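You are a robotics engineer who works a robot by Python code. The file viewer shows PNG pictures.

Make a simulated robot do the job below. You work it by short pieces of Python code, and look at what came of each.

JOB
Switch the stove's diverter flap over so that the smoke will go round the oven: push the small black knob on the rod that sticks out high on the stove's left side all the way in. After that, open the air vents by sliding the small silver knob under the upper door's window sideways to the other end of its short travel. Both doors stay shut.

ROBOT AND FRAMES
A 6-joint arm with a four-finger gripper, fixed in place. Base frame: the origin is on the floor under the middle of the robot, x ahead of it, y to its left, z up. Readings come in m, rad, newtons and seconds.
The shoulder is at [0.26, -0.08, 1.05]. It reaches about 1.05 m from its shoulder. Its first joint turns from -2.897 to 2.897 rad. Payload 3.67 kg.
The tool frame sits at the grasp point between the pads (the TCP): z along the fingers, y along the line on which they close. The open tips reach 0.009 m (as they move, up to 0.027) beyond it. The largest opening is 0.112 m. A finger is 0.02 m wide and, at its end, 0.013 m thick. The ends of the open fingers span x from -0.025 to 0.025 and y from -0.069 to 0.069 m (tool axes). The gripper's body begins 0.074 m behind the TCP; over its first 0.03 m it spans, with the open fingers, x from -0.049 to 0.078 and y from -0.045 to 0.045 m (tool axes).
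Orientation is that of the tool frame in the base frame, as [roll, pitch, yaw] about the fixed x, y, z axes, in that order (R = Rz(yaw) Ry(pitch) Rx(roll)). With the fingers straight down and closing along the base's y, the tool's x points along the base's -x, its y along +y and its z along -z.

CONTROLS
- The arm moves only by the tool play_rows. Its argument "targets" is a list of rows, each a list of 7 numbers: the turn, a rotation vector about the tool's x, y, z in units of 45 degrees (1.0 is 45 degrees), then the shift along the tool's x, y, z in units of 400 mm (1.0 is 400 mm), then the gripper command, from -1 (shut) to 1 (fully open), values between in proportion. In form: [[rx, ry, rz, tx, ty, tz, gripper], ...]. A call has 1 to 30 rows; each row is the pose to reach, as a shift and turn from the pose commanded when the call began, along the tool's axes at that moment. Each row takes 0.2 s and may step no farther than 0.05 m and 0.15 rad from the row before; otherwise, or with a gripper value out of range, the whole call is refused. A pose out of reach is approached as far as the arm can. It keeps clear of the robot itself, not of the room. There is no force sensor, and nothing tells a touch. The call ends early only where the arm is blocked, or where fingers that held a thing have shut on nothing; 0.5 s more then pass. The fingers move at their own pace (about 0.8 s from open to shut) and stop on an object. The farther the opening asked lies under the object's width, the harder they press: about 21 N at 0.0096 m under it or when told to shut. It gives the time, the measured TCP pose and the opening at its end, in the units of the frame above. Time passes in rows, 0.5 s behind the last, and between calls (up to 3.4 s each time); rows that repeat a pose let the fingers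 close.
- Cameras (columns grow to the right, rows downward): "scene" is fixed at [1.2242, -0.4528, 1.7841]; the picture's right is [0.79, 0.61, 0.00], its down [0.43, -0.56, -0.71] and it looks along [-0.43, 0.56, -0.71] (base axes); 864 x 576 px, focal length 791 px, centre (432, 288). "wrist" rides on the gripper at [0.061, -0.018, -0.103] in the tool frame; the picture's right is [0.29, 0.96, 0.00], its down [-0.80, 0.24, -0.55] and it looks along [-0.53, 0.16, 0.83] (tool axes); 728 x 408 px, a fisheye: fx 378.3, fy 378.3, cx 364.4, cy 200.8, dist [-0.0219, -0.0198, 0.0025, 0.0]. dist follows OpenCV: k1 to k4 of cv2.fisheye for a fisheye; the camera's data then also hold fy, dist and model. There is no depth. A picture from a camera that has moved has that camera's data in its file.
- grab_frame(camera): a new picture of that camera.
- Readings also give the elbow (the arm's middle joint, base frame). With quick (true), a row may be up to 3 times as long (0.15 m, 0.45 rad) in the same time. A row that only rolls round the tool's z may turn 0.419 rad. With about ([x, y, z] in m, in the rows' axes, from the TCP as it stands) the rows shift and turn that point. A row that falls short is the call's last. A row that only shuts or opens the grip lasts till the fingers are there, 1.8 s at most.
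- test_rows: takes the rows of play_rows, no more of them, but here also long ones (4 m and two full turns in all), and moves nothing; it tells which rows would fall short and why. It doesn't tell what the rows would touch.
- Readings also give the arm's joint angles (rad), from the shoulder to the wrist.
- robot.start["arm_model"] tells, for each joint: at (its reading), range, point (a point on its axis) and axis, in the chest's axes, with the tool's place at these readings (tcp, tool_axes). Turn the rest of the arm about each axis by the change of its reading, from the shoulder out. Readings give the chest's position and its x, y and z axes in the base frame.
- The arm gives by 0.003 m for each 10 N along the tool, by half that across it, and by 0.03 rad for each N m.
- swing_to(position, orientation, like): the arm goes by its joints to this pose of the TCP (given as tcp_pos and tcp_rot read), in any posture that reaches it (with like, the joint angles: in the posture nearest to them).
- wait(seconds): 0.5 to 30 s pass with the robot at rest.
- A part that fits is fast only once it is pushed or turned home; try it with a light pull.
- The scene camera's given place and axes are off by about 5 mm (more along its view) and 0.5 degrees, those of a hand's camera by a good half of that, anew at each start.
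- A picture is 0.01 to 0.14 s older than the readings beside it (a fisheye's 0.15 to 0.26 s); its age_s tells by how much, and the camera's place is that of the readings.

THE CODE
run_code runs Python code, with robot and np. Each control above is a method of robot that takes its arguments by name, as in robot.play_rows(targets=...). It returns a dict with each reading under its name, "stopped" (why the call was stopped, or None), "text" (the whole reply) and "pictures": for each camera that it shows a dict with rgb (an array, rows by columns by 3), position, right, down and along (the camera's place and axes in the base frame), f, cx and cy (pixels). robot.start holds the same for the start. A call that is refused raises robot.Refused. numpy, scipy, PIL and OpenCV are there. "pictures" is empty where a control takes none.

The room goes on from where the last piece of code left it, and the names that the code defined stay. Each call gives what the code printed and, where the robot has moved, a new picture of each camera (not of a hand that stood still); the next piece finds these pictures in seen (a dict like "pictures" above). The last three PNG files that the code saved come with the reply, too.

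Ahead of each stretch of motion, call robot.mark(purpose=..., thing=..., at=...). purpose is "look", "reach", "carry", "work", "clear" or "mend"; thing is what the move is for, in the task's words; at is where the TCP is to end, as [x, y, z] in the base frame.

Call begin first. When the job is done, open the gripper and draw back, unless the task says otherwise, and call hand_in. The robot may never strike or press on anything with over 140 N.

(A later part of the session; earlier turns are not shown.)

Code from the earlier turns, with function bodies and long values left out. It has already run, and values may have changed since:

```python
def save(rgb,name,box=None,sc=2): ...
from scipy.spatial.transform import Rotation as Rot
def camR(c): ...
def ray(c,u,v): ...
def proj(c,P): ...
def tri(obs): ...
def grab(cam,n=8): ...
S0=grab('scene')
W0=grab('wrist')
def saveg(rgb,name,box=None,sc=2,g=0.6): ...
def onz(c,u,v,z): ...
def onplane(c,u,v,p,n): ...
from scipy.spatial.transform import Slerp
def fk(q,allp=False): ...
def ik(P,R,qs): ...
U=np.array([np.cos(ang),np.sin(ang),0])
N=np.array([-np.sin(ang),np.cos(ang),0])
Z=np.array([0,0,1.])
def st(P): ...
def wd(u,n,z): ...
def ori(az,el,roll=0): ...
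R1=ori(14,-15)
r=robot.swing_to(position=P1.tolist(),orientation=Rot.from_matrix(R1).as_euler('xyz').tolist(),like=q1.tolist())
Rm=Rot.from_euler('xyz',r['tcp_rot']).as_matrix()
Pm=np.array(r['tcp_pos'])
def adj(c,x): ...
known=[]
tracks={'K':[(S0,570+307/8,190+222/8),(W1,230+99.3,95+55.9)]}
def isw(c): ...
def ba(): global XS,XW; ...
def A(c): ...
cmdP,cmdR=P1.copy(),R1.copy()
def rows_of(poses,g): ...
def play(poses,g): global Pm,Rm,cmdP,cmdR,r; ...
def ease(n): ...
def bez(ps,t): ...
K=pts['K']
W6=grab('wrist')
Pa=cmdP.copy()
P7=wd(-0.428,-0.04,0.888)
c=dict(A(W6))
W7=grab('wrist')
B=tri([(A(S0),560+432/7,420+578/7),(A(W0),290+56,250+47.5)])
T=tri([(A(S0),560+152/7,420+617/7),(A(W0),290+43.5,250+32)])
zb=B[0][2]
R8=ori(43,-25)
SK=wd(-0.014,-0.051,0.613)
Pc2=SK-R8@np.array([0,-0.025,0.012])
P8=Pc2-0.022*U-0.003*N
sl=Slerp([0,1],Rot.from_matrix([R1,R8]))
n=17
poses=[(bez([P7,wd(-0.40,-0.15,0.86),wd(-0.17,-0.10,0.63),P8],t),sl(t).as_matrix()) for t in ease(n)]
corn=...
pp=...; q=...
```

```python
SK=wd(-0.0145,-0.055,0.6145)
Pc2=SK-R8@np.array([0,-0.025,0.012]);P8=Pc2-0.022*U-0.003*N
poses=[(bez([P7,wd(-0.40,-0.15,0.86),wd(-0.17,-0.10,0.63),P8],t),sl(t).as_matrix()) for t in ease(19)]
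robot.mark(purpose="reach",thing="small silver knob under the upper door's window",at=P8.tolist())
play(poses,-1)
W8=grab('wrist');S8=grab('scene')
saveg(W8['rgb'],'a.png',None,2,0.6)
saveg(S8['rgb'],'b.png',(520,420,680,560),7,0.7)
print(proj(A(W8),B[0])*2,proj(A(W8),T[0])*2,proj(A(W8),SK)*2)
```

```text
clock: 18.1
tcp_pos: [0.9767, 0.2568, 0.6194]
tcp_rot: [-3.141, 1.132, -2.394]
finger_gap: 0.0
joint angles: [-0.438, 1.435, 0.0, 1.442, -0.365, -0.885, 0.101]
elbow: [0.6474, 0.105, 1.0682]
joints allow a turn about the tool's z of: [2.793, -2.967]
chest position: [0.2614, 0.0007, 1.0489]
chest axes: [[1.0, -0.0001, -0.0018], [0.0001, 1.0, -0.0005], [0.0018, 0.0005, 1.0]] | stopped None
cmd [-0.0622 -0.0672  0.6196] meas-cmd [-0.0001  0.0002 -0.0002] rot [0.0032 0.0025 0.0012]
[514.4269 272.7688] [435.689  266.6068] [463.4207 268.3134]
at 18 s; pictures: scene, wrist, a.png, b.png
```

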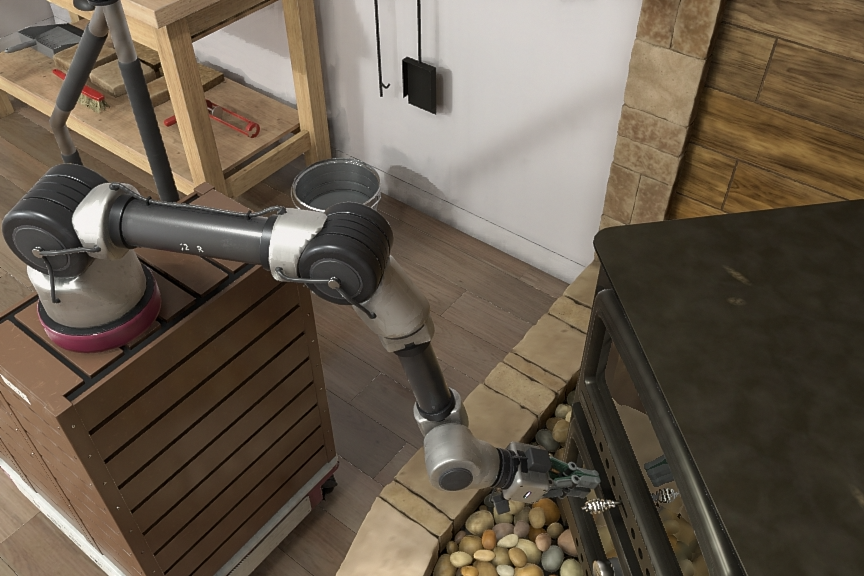

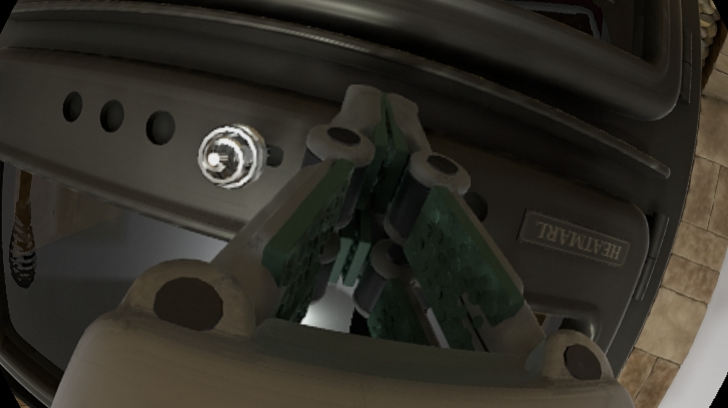

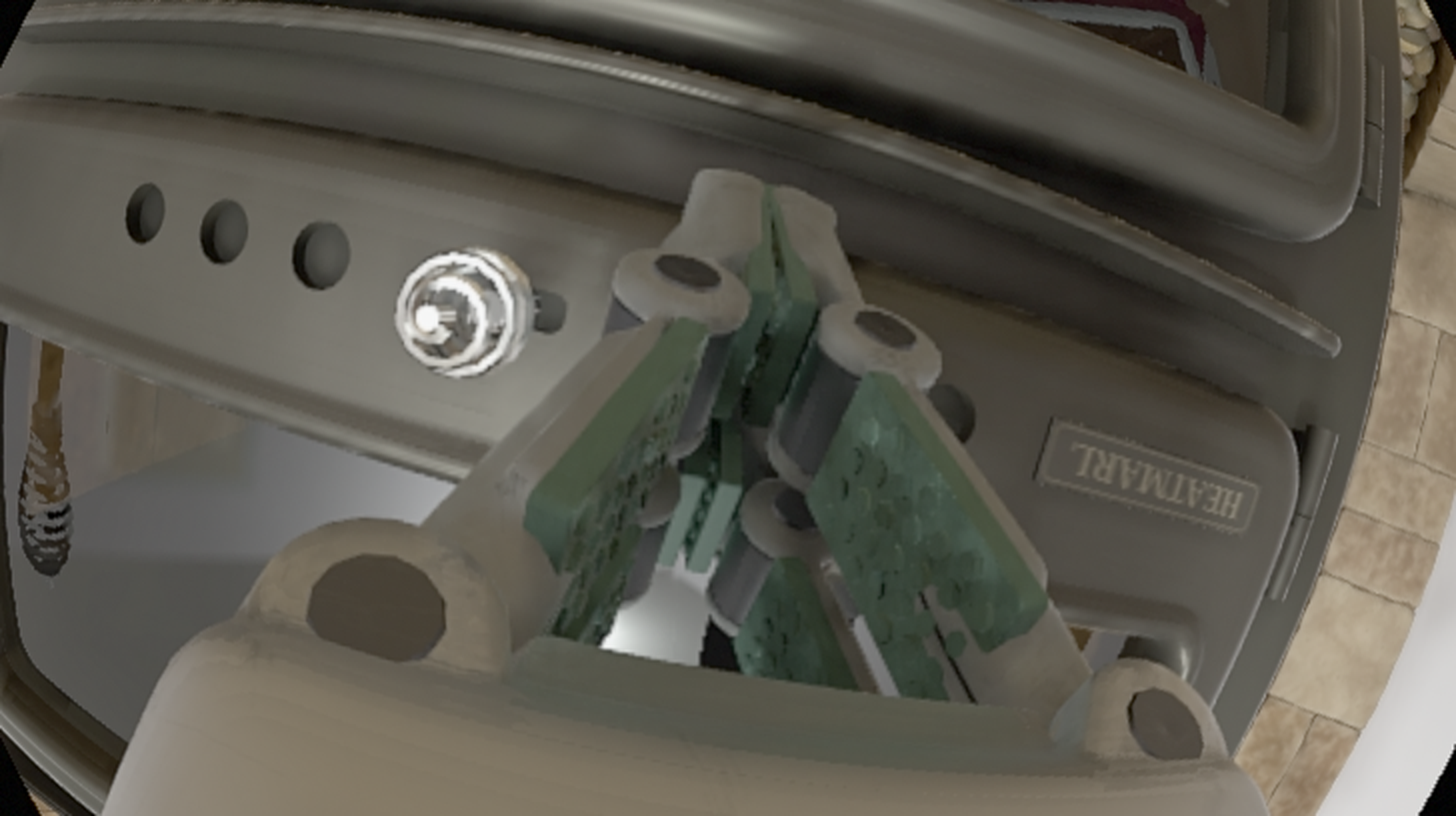

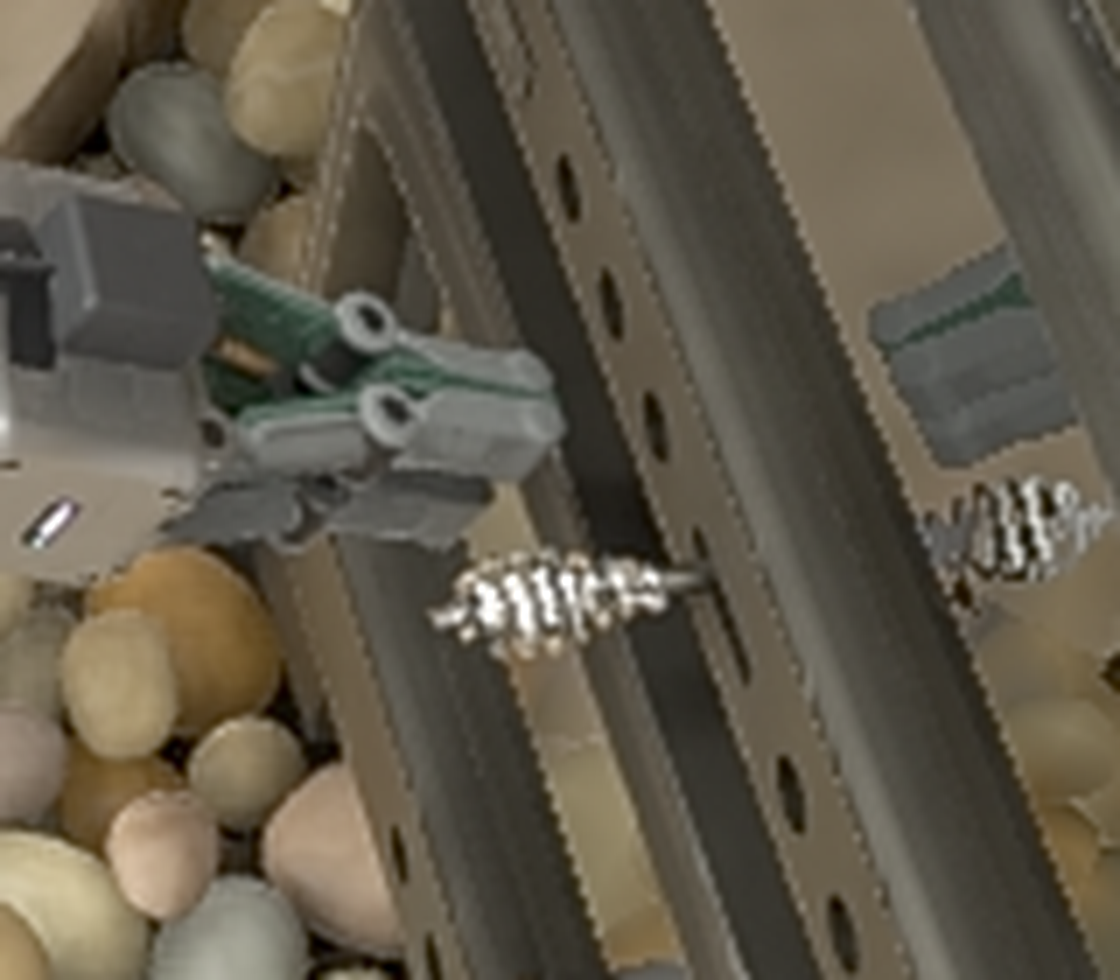

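```python
tracks['h5'].append((W8,321/2,256/2));tracks['h6'].append((W8,224/2,232/2));tracks['h7'].append((W8,145/2,213/2))
tracks['h3'].append((W8,567/2,316/2))
tracks['T']=[(S0,560+152/7,420+617/7),(W8,428/2,318/2)]
tracks['M']=[(S0,560+250/7,420+604/7),(W8,461/2,313/2)]
known.append((S8,Pm+Rm@[-.025,0,0.026],520+557/7,420+394/7,0.8))
pts=ba()
for n in pts:print(n,st(pts[n]),'tool',Rm.T@(pts[n]-Pm),np.round([proj(A(c),pts[n])-[u,v] for c,u,v in tracks[n]],1).tolist())
print('diam',np.linalg.norm(pts['M']-W8['position'])*65/378.3)
D=pts['h5']
print('h0 from wrist',st(onplane(A(W8),947/2,413/2,D,N)),'hole edges',st(onplane(A(W8),292/2,252/2,D,N)),st(onplane(A(W8),351/2,260/2,D,N)))
saveg(W8['rgb'],'a.png',(50,70,310,210),5.5,0.6)
```

```text
cost 19.241013306369513 [-0.0006 -0.0028  0.0092  0.0047 -0.0048  0.0025] [-0.0005 -0.0015  0.0011 -0.004   0.0047 -0.0042]
K [-0.4204  0.0583  0.88  ] tool [-0.2785  0.3659 -0.0202] [[-0.7, 0.4], [-0.9, -2.1], [0.6, 1.1]]
h0 [-0.1251 -0.0089  0.6196] tool [-0.023   0.0667  0.0484] [[-0.1, 0.2], [0.2, 0.2]]
h1 [-0.0907 -0.0092  0.6201] tool [-0.0244  0.0323  0.0501] [[-0.1, 0.1], [0.2, 0.2]]
h2 [-0.0563 -0.0097  0.6208] tool [-0.0257 -0.002   0.0515] [[-0.1, 0.1], [0.1, 0.1]]
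h3 [-0.0279 -0.0092  0.6216] tool [-0.0275 -0.0303  0.0535] [[-0.3, 0.1], [0.4, 0.4], [-0.0, -0.0]]
h4 [ 0.0103 -0.009   0.6182] tool [-0.0257 -0.0684  0.0575] [[0.1, -0.1], [-0.1, -0.1]]
h5 [ 0.0389 -0.0097  0.622 ] tool [-0.0296 -0.097   0.0571] [[-0.3, -0.6], [0.0, 1.0], [-0.1, -0.3]]
h6 [ 0.0727 -0.0093  0.6218] tool [-0.0307 -0.1307  0.0597] [[0.0, -0.7], [-0.1, 0.6], [-0.2, -0.3]]
h7 [ 0.1061 -0.0094  0.6218] tool [-0.0315 -0.164   0.0616] [[0.2, -0.2], [0.6, 0.0], [-0.3, -0.1]]
C [-0.3479  0.0586  0.8802] tool [-0.281   0.2936 -0.0154] [[0.3, -1.1], [-0.2, 0.7]]
T [-0.0164 -0.0764  0.622 ] tool [ 0.0003 -0.0464 -0.0066] [[0.0, -0.2], [-0.0, -0.0]]
M [-0.0149 -0.0535  0.6225] tool [-0.0099 -0.0463  0.0139] [[-0.0, 0.2], [0.0, 0.0]]
diam 0.02392884852597545
h0 from wrist [-0.123  -0.0097  0.6202] hole edges [ 0.0479 -0.0097  0.6228] [ 0.0298 -0.0097  0.6213]
at 18 s; pictures: a.png
```

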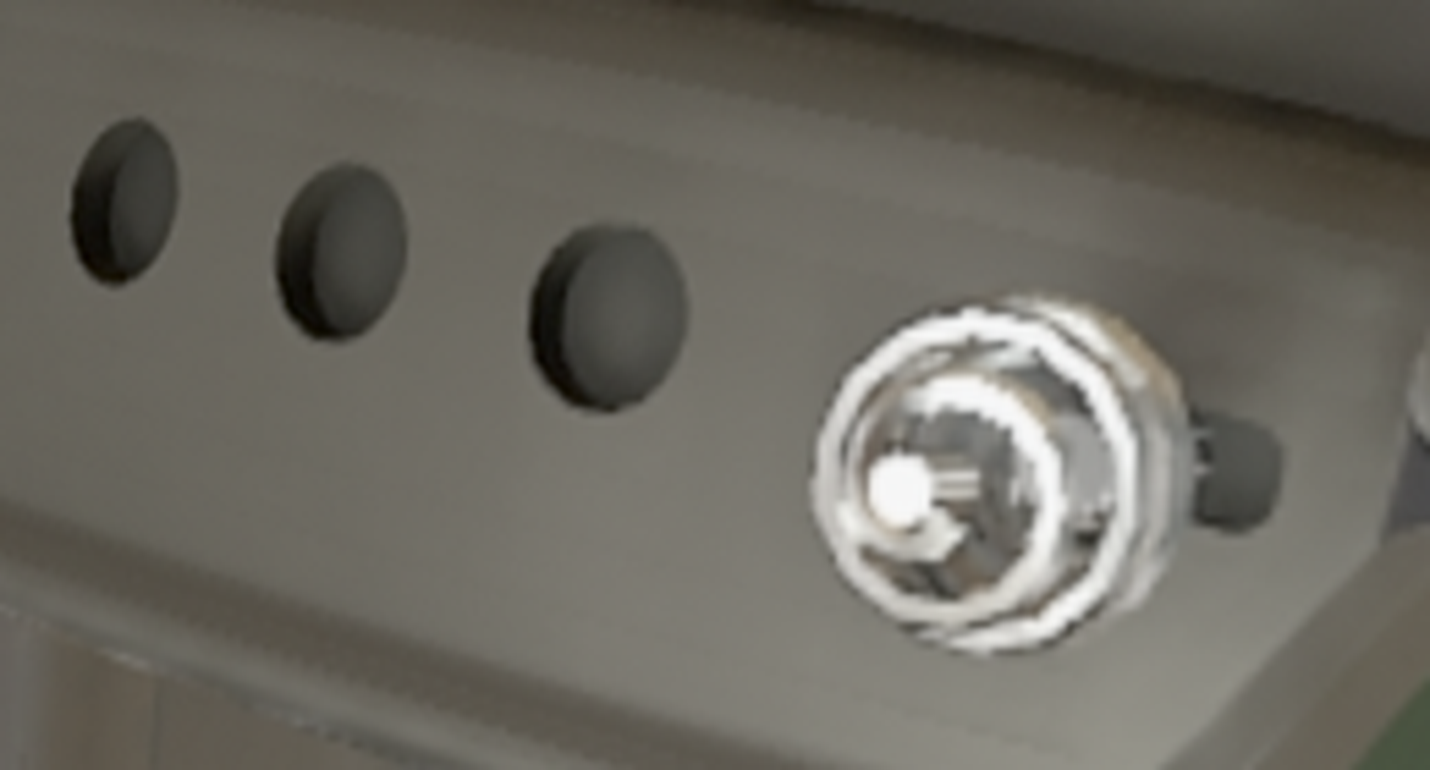

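```python
Pa=cmdP.copy();P9=Pa+0.038*U+0.002*N+0.001*Z
robot.mark(purpose="work",thing="small silver knob under the upper door's window",at=P9.tolist())
play([(bez([Pa,P9-0.026*U,P9-0.013*U,P9],t),R8) for t in ease(7)],-1)
W9=grab('wrist');S9=grab('scene')
saveg(W9['rgb'],'a.png',(80,70,360,220),5,0.6)
saveg(S9['rgb'],'b.png',(520,420,680,560),7,0.7)
```

```text
clock: 19.8
tcp_pos: [1.0056, 0.2335, 0.6208]
tcp_rot: [-3.141, 1.133, -2.388]
finger_gap: 0.0
joint angles: [-0.379, 1.454, 0.0, 1.379, -0.452, -0.85, 0.145]
elbow: [0.6573, 0.0786, 1.0594]
joints allow a turn about the tool's z of: [2.793, -3.142]
chest position: [0.2614, 0.0007, 1.0489]
chest axes: [[1.0, 0.0001, -0.0018], [-0.0001, 1.0, -0.0004], [0.0018, 0.0004, 1.0]] | stopped None
cmd [-0.0242 -0.0652  0.6206] meas-cmd [-0.0011  0.001   0.0002] rot [-0.0022  0.0015 -0.0013]
at 20 s; pictures: scene, wrist, a.png, b.png
```

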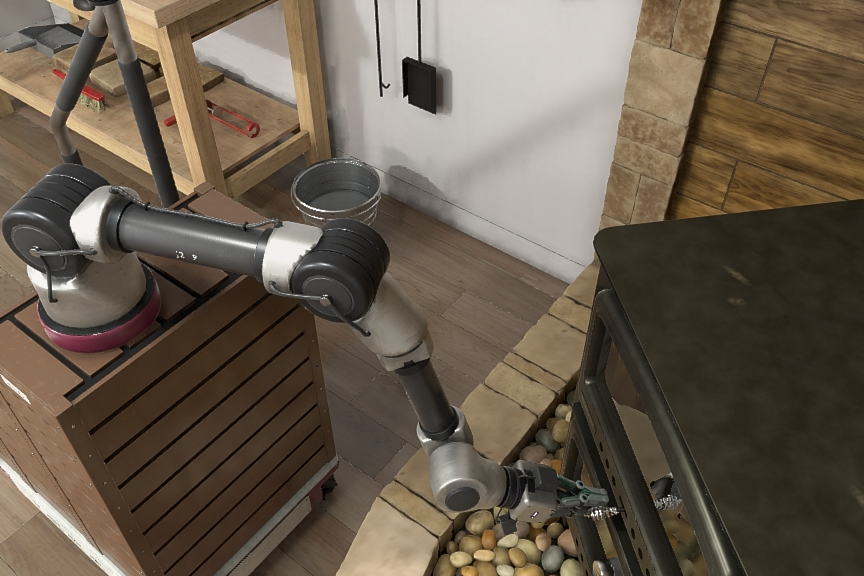

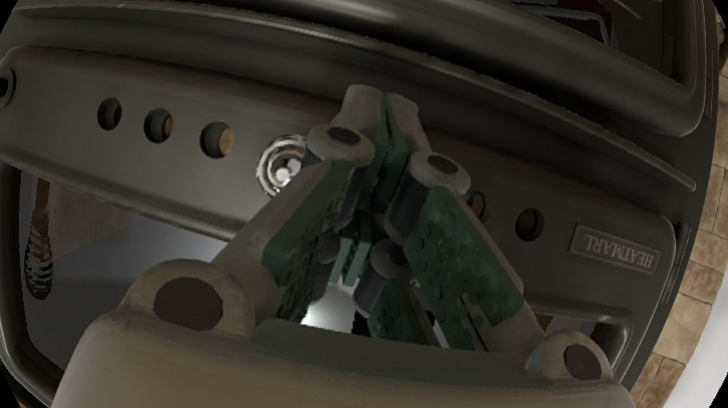

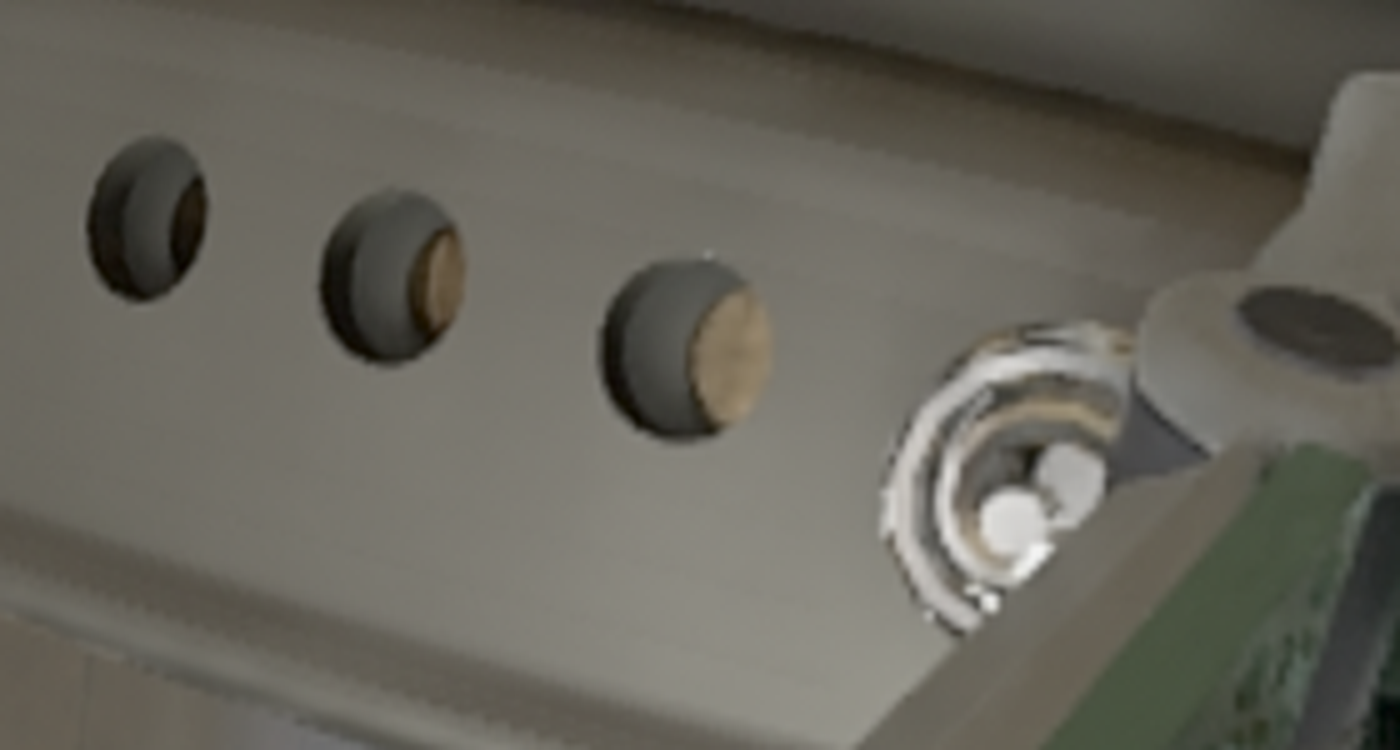

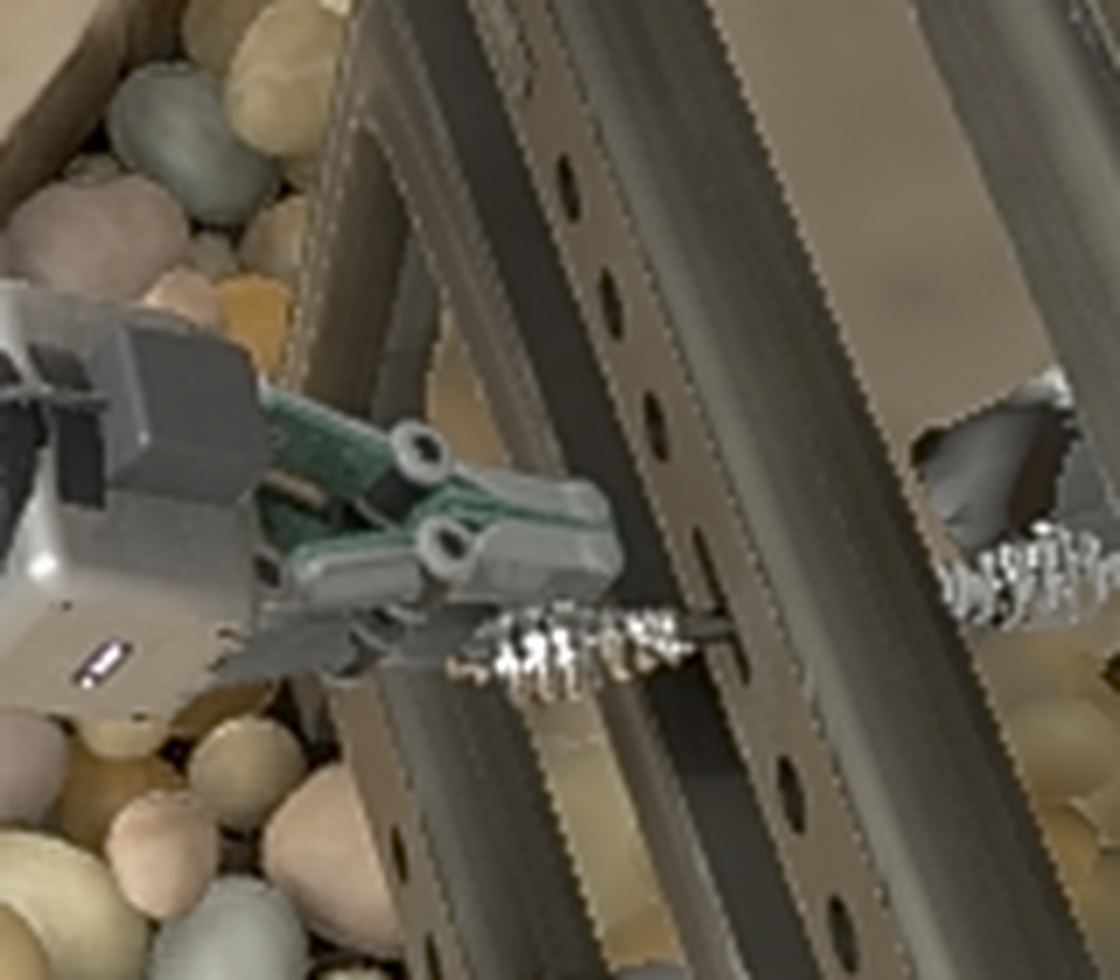

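```python
Pa=cmdP.copy()
robot.mark(purpose="work",thing="small silver knob under the upper door's window",at=(Pa+0.008*U).tolist())
play([(Pa+0.008*U*t,R8) for t in ease(3)],-1)
W10=grab('wrist');S10=grab('scene')
saveg(W10['rgb'],'a.png',(80,70,360,220),5,0.6)
saveg(S10['rgb'],'b.png',(520,420,680,560),7,0.7)
```

```text
clock: 20.5
tcp_pos: [1.0074, 0.2298, 0.6203]
tcp_rot: [-3.136, 1.133, -2.379]
finger_gap: 0.0
joint angles: [-0.37, 1.457, 0.0, 1.372, -0.471, -0.848, 0.152]
elbow: [0.6552, 0.0754, 1.0578]
joints allow a turn about the tool's z of: [2.793, -3.142]
chest position: [0.2611, 0.001, 1.0489]
chest axes: [[1.0, 0.0002, -0.0016], [-0.0002, 1.0, -0.0006], [0.0016, 0.0006, 1.0]] | stopped None
cmd [-0.0162 -0.0652  0.6206] meas-cmd [-0.0053 -0.0005 -0.0003] rot [-0.0054  0.0014 -0.0051]
at 21 s; pictures: scene, wrist, a.png, b.png
```

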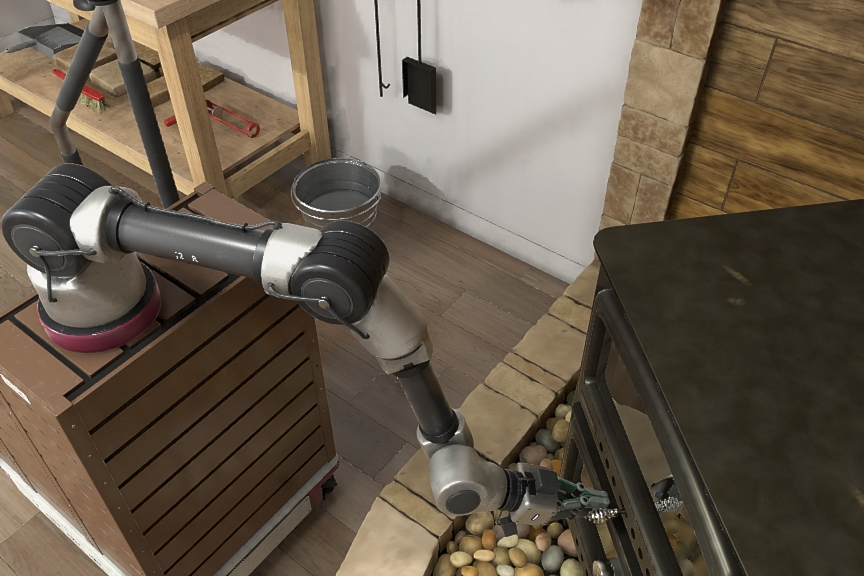

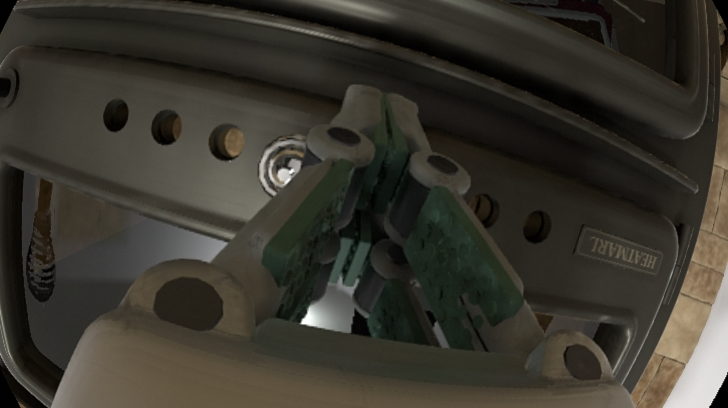

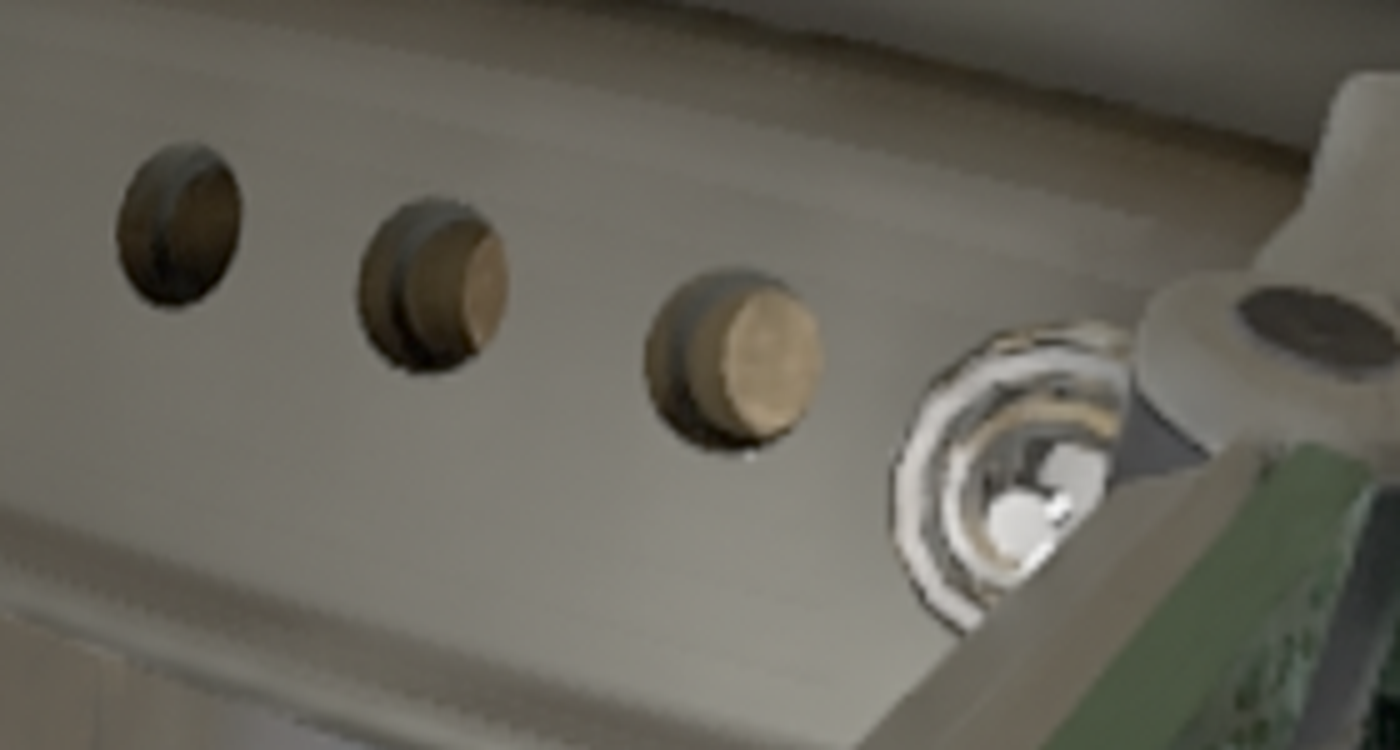

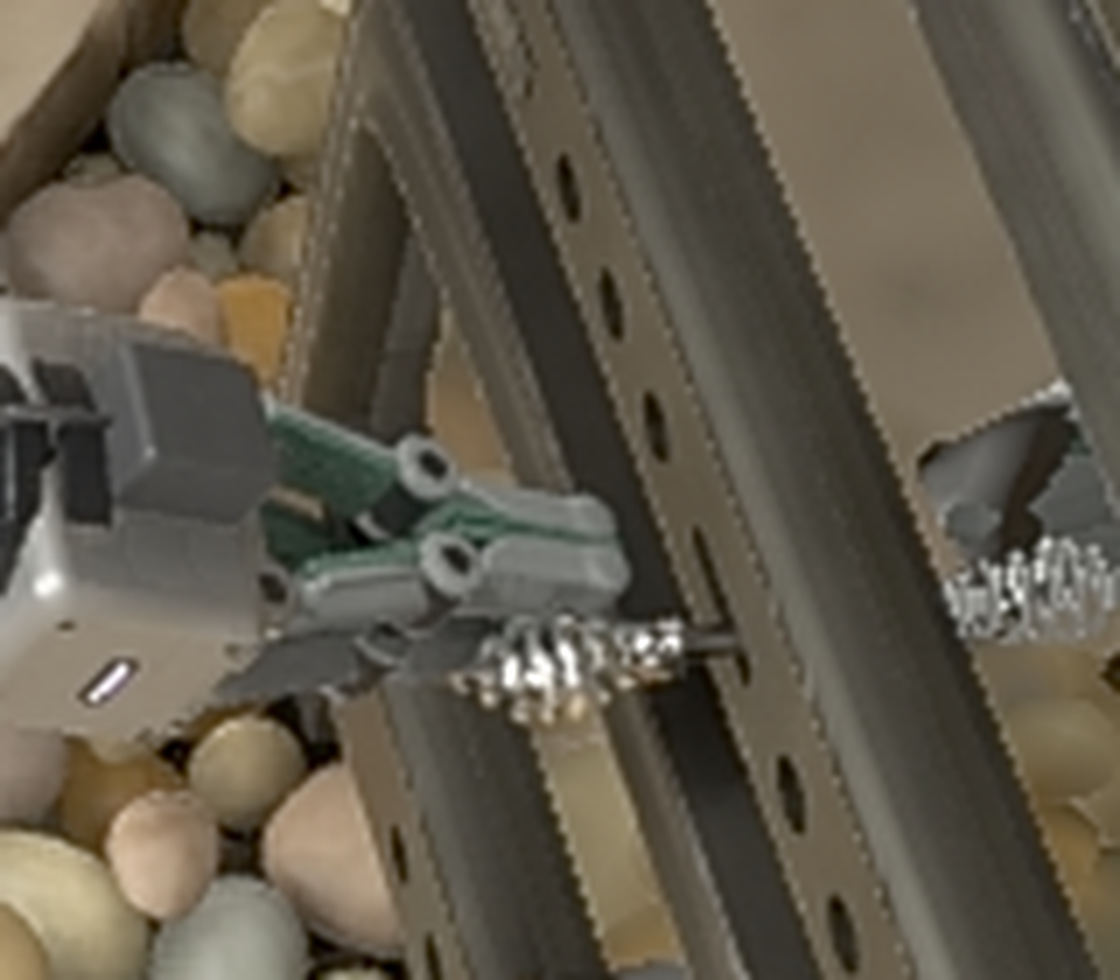

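```python
Pa=cmdP.copy();P11=Pa-0.03*U-0.15*N+0.04*Z
ps=[bez([Pa,Pa-0.03*U-0.005*N,P11+0.06*N-0.02*Z,P11],t) for t in ease(9)]
gs=[1 if (p-Pa)@N<-0.075 else -1 for p in ps];print(gs)
robot.mark(purpose="clear",thing="small silver knob under the upper door's window",at=P11.tolist())
play([(p,R8) for p in ps],gs)
```

```text
[-1, -1, -1, -1, -1, 1, 1, 1, 1]
clock: 22.7
tcp_pos: [0.8871, 0.1368, 0.6619]
tcp_rot: [3.139, 1.131, -2.394]
finger_gap: 0.1117
joint angles: [-0.281, 1.258, 0.0, 1.923, -0.461, -1.169, -0.021]
elbow: [0.6593, 0.0353, 1.1426]
joints allow a turn about the tool's z of: [2.967, -2.967]
chest position: [0.2613, 0.0003, 1.0489]
chest axes: [[1.0, 0.0, -0.0018], [0.0, 1.0, -0.0001], [0.0018, 0.0001, 1.0]] | stopped None
cmd [-0.0462 -0.2152  0.6606] meas-cmd [ 0.0007 -0.0006  0.0013] rot [0.     0.0035 0.0012]
at 23 s; pictures: scene, wrist
```

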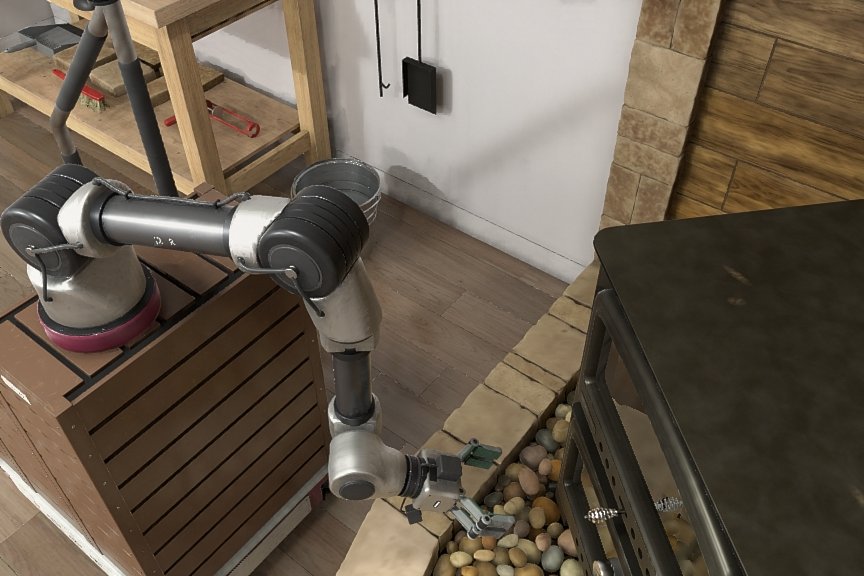

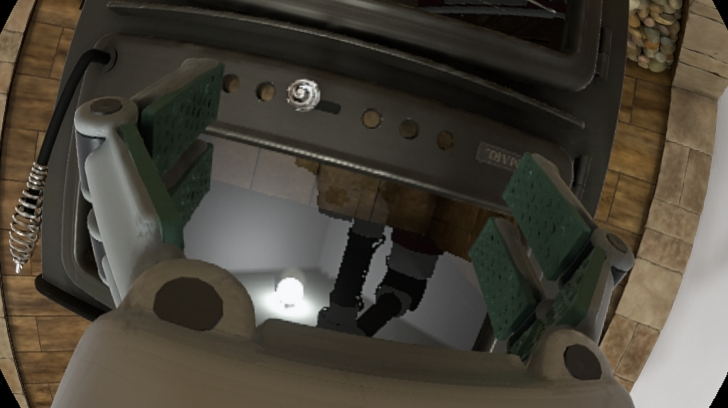

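```python
W11=grab('wrist');S11=grab('scene')
saveg(W11['rgb'],'a.png',(210,60,470,165),5.5,0.6)
saveg(np.hstack([S0['rgb'][190:576,540:760],S11['rgb'][190:576,540:760]]),'b.png',None,3,0.7)
```

```text
at 23 s; pictures: a.png, b.png
```

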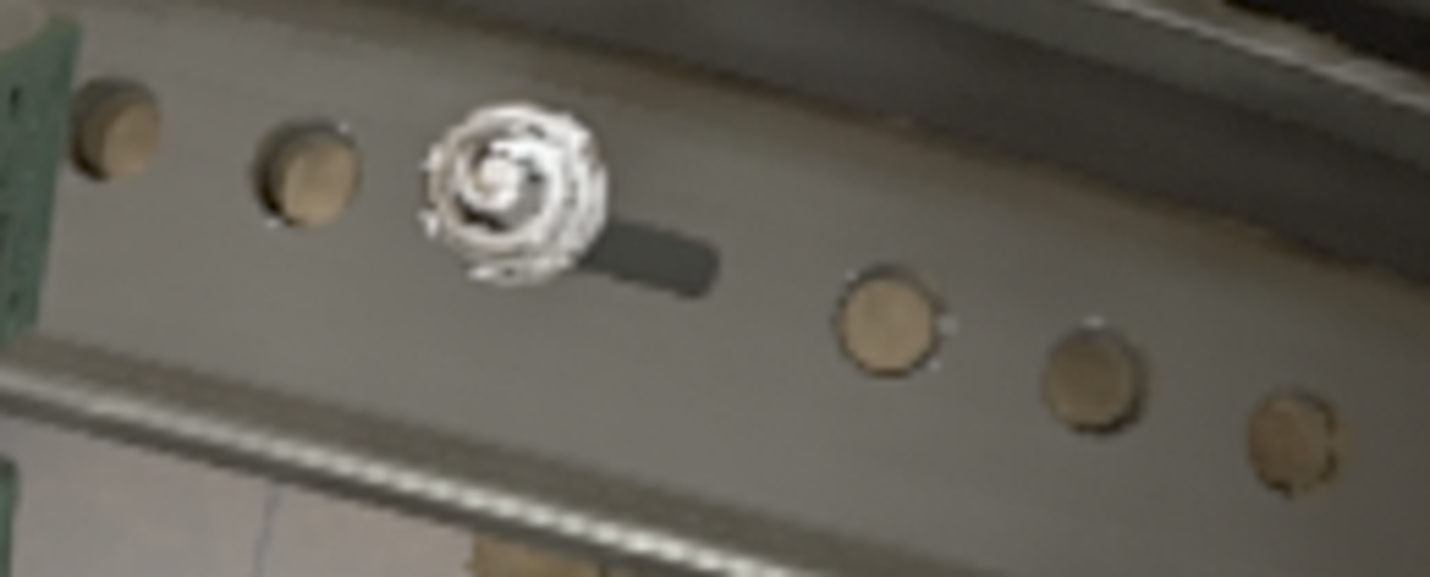

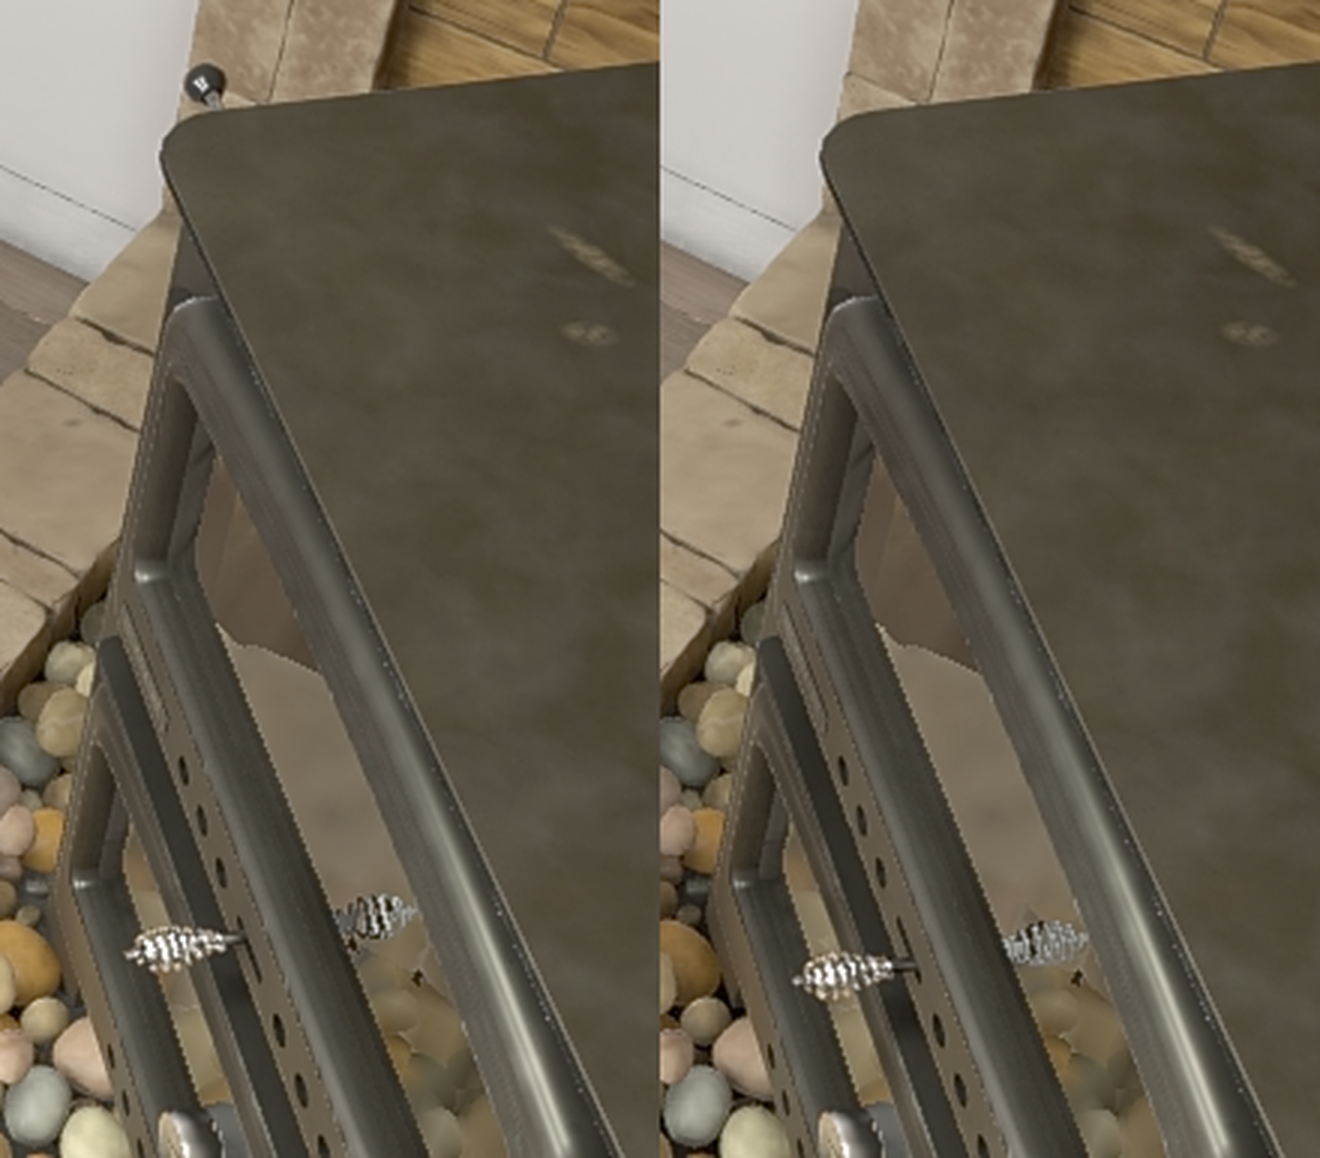

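Request:
hand_in()

```text
Handed in.
```

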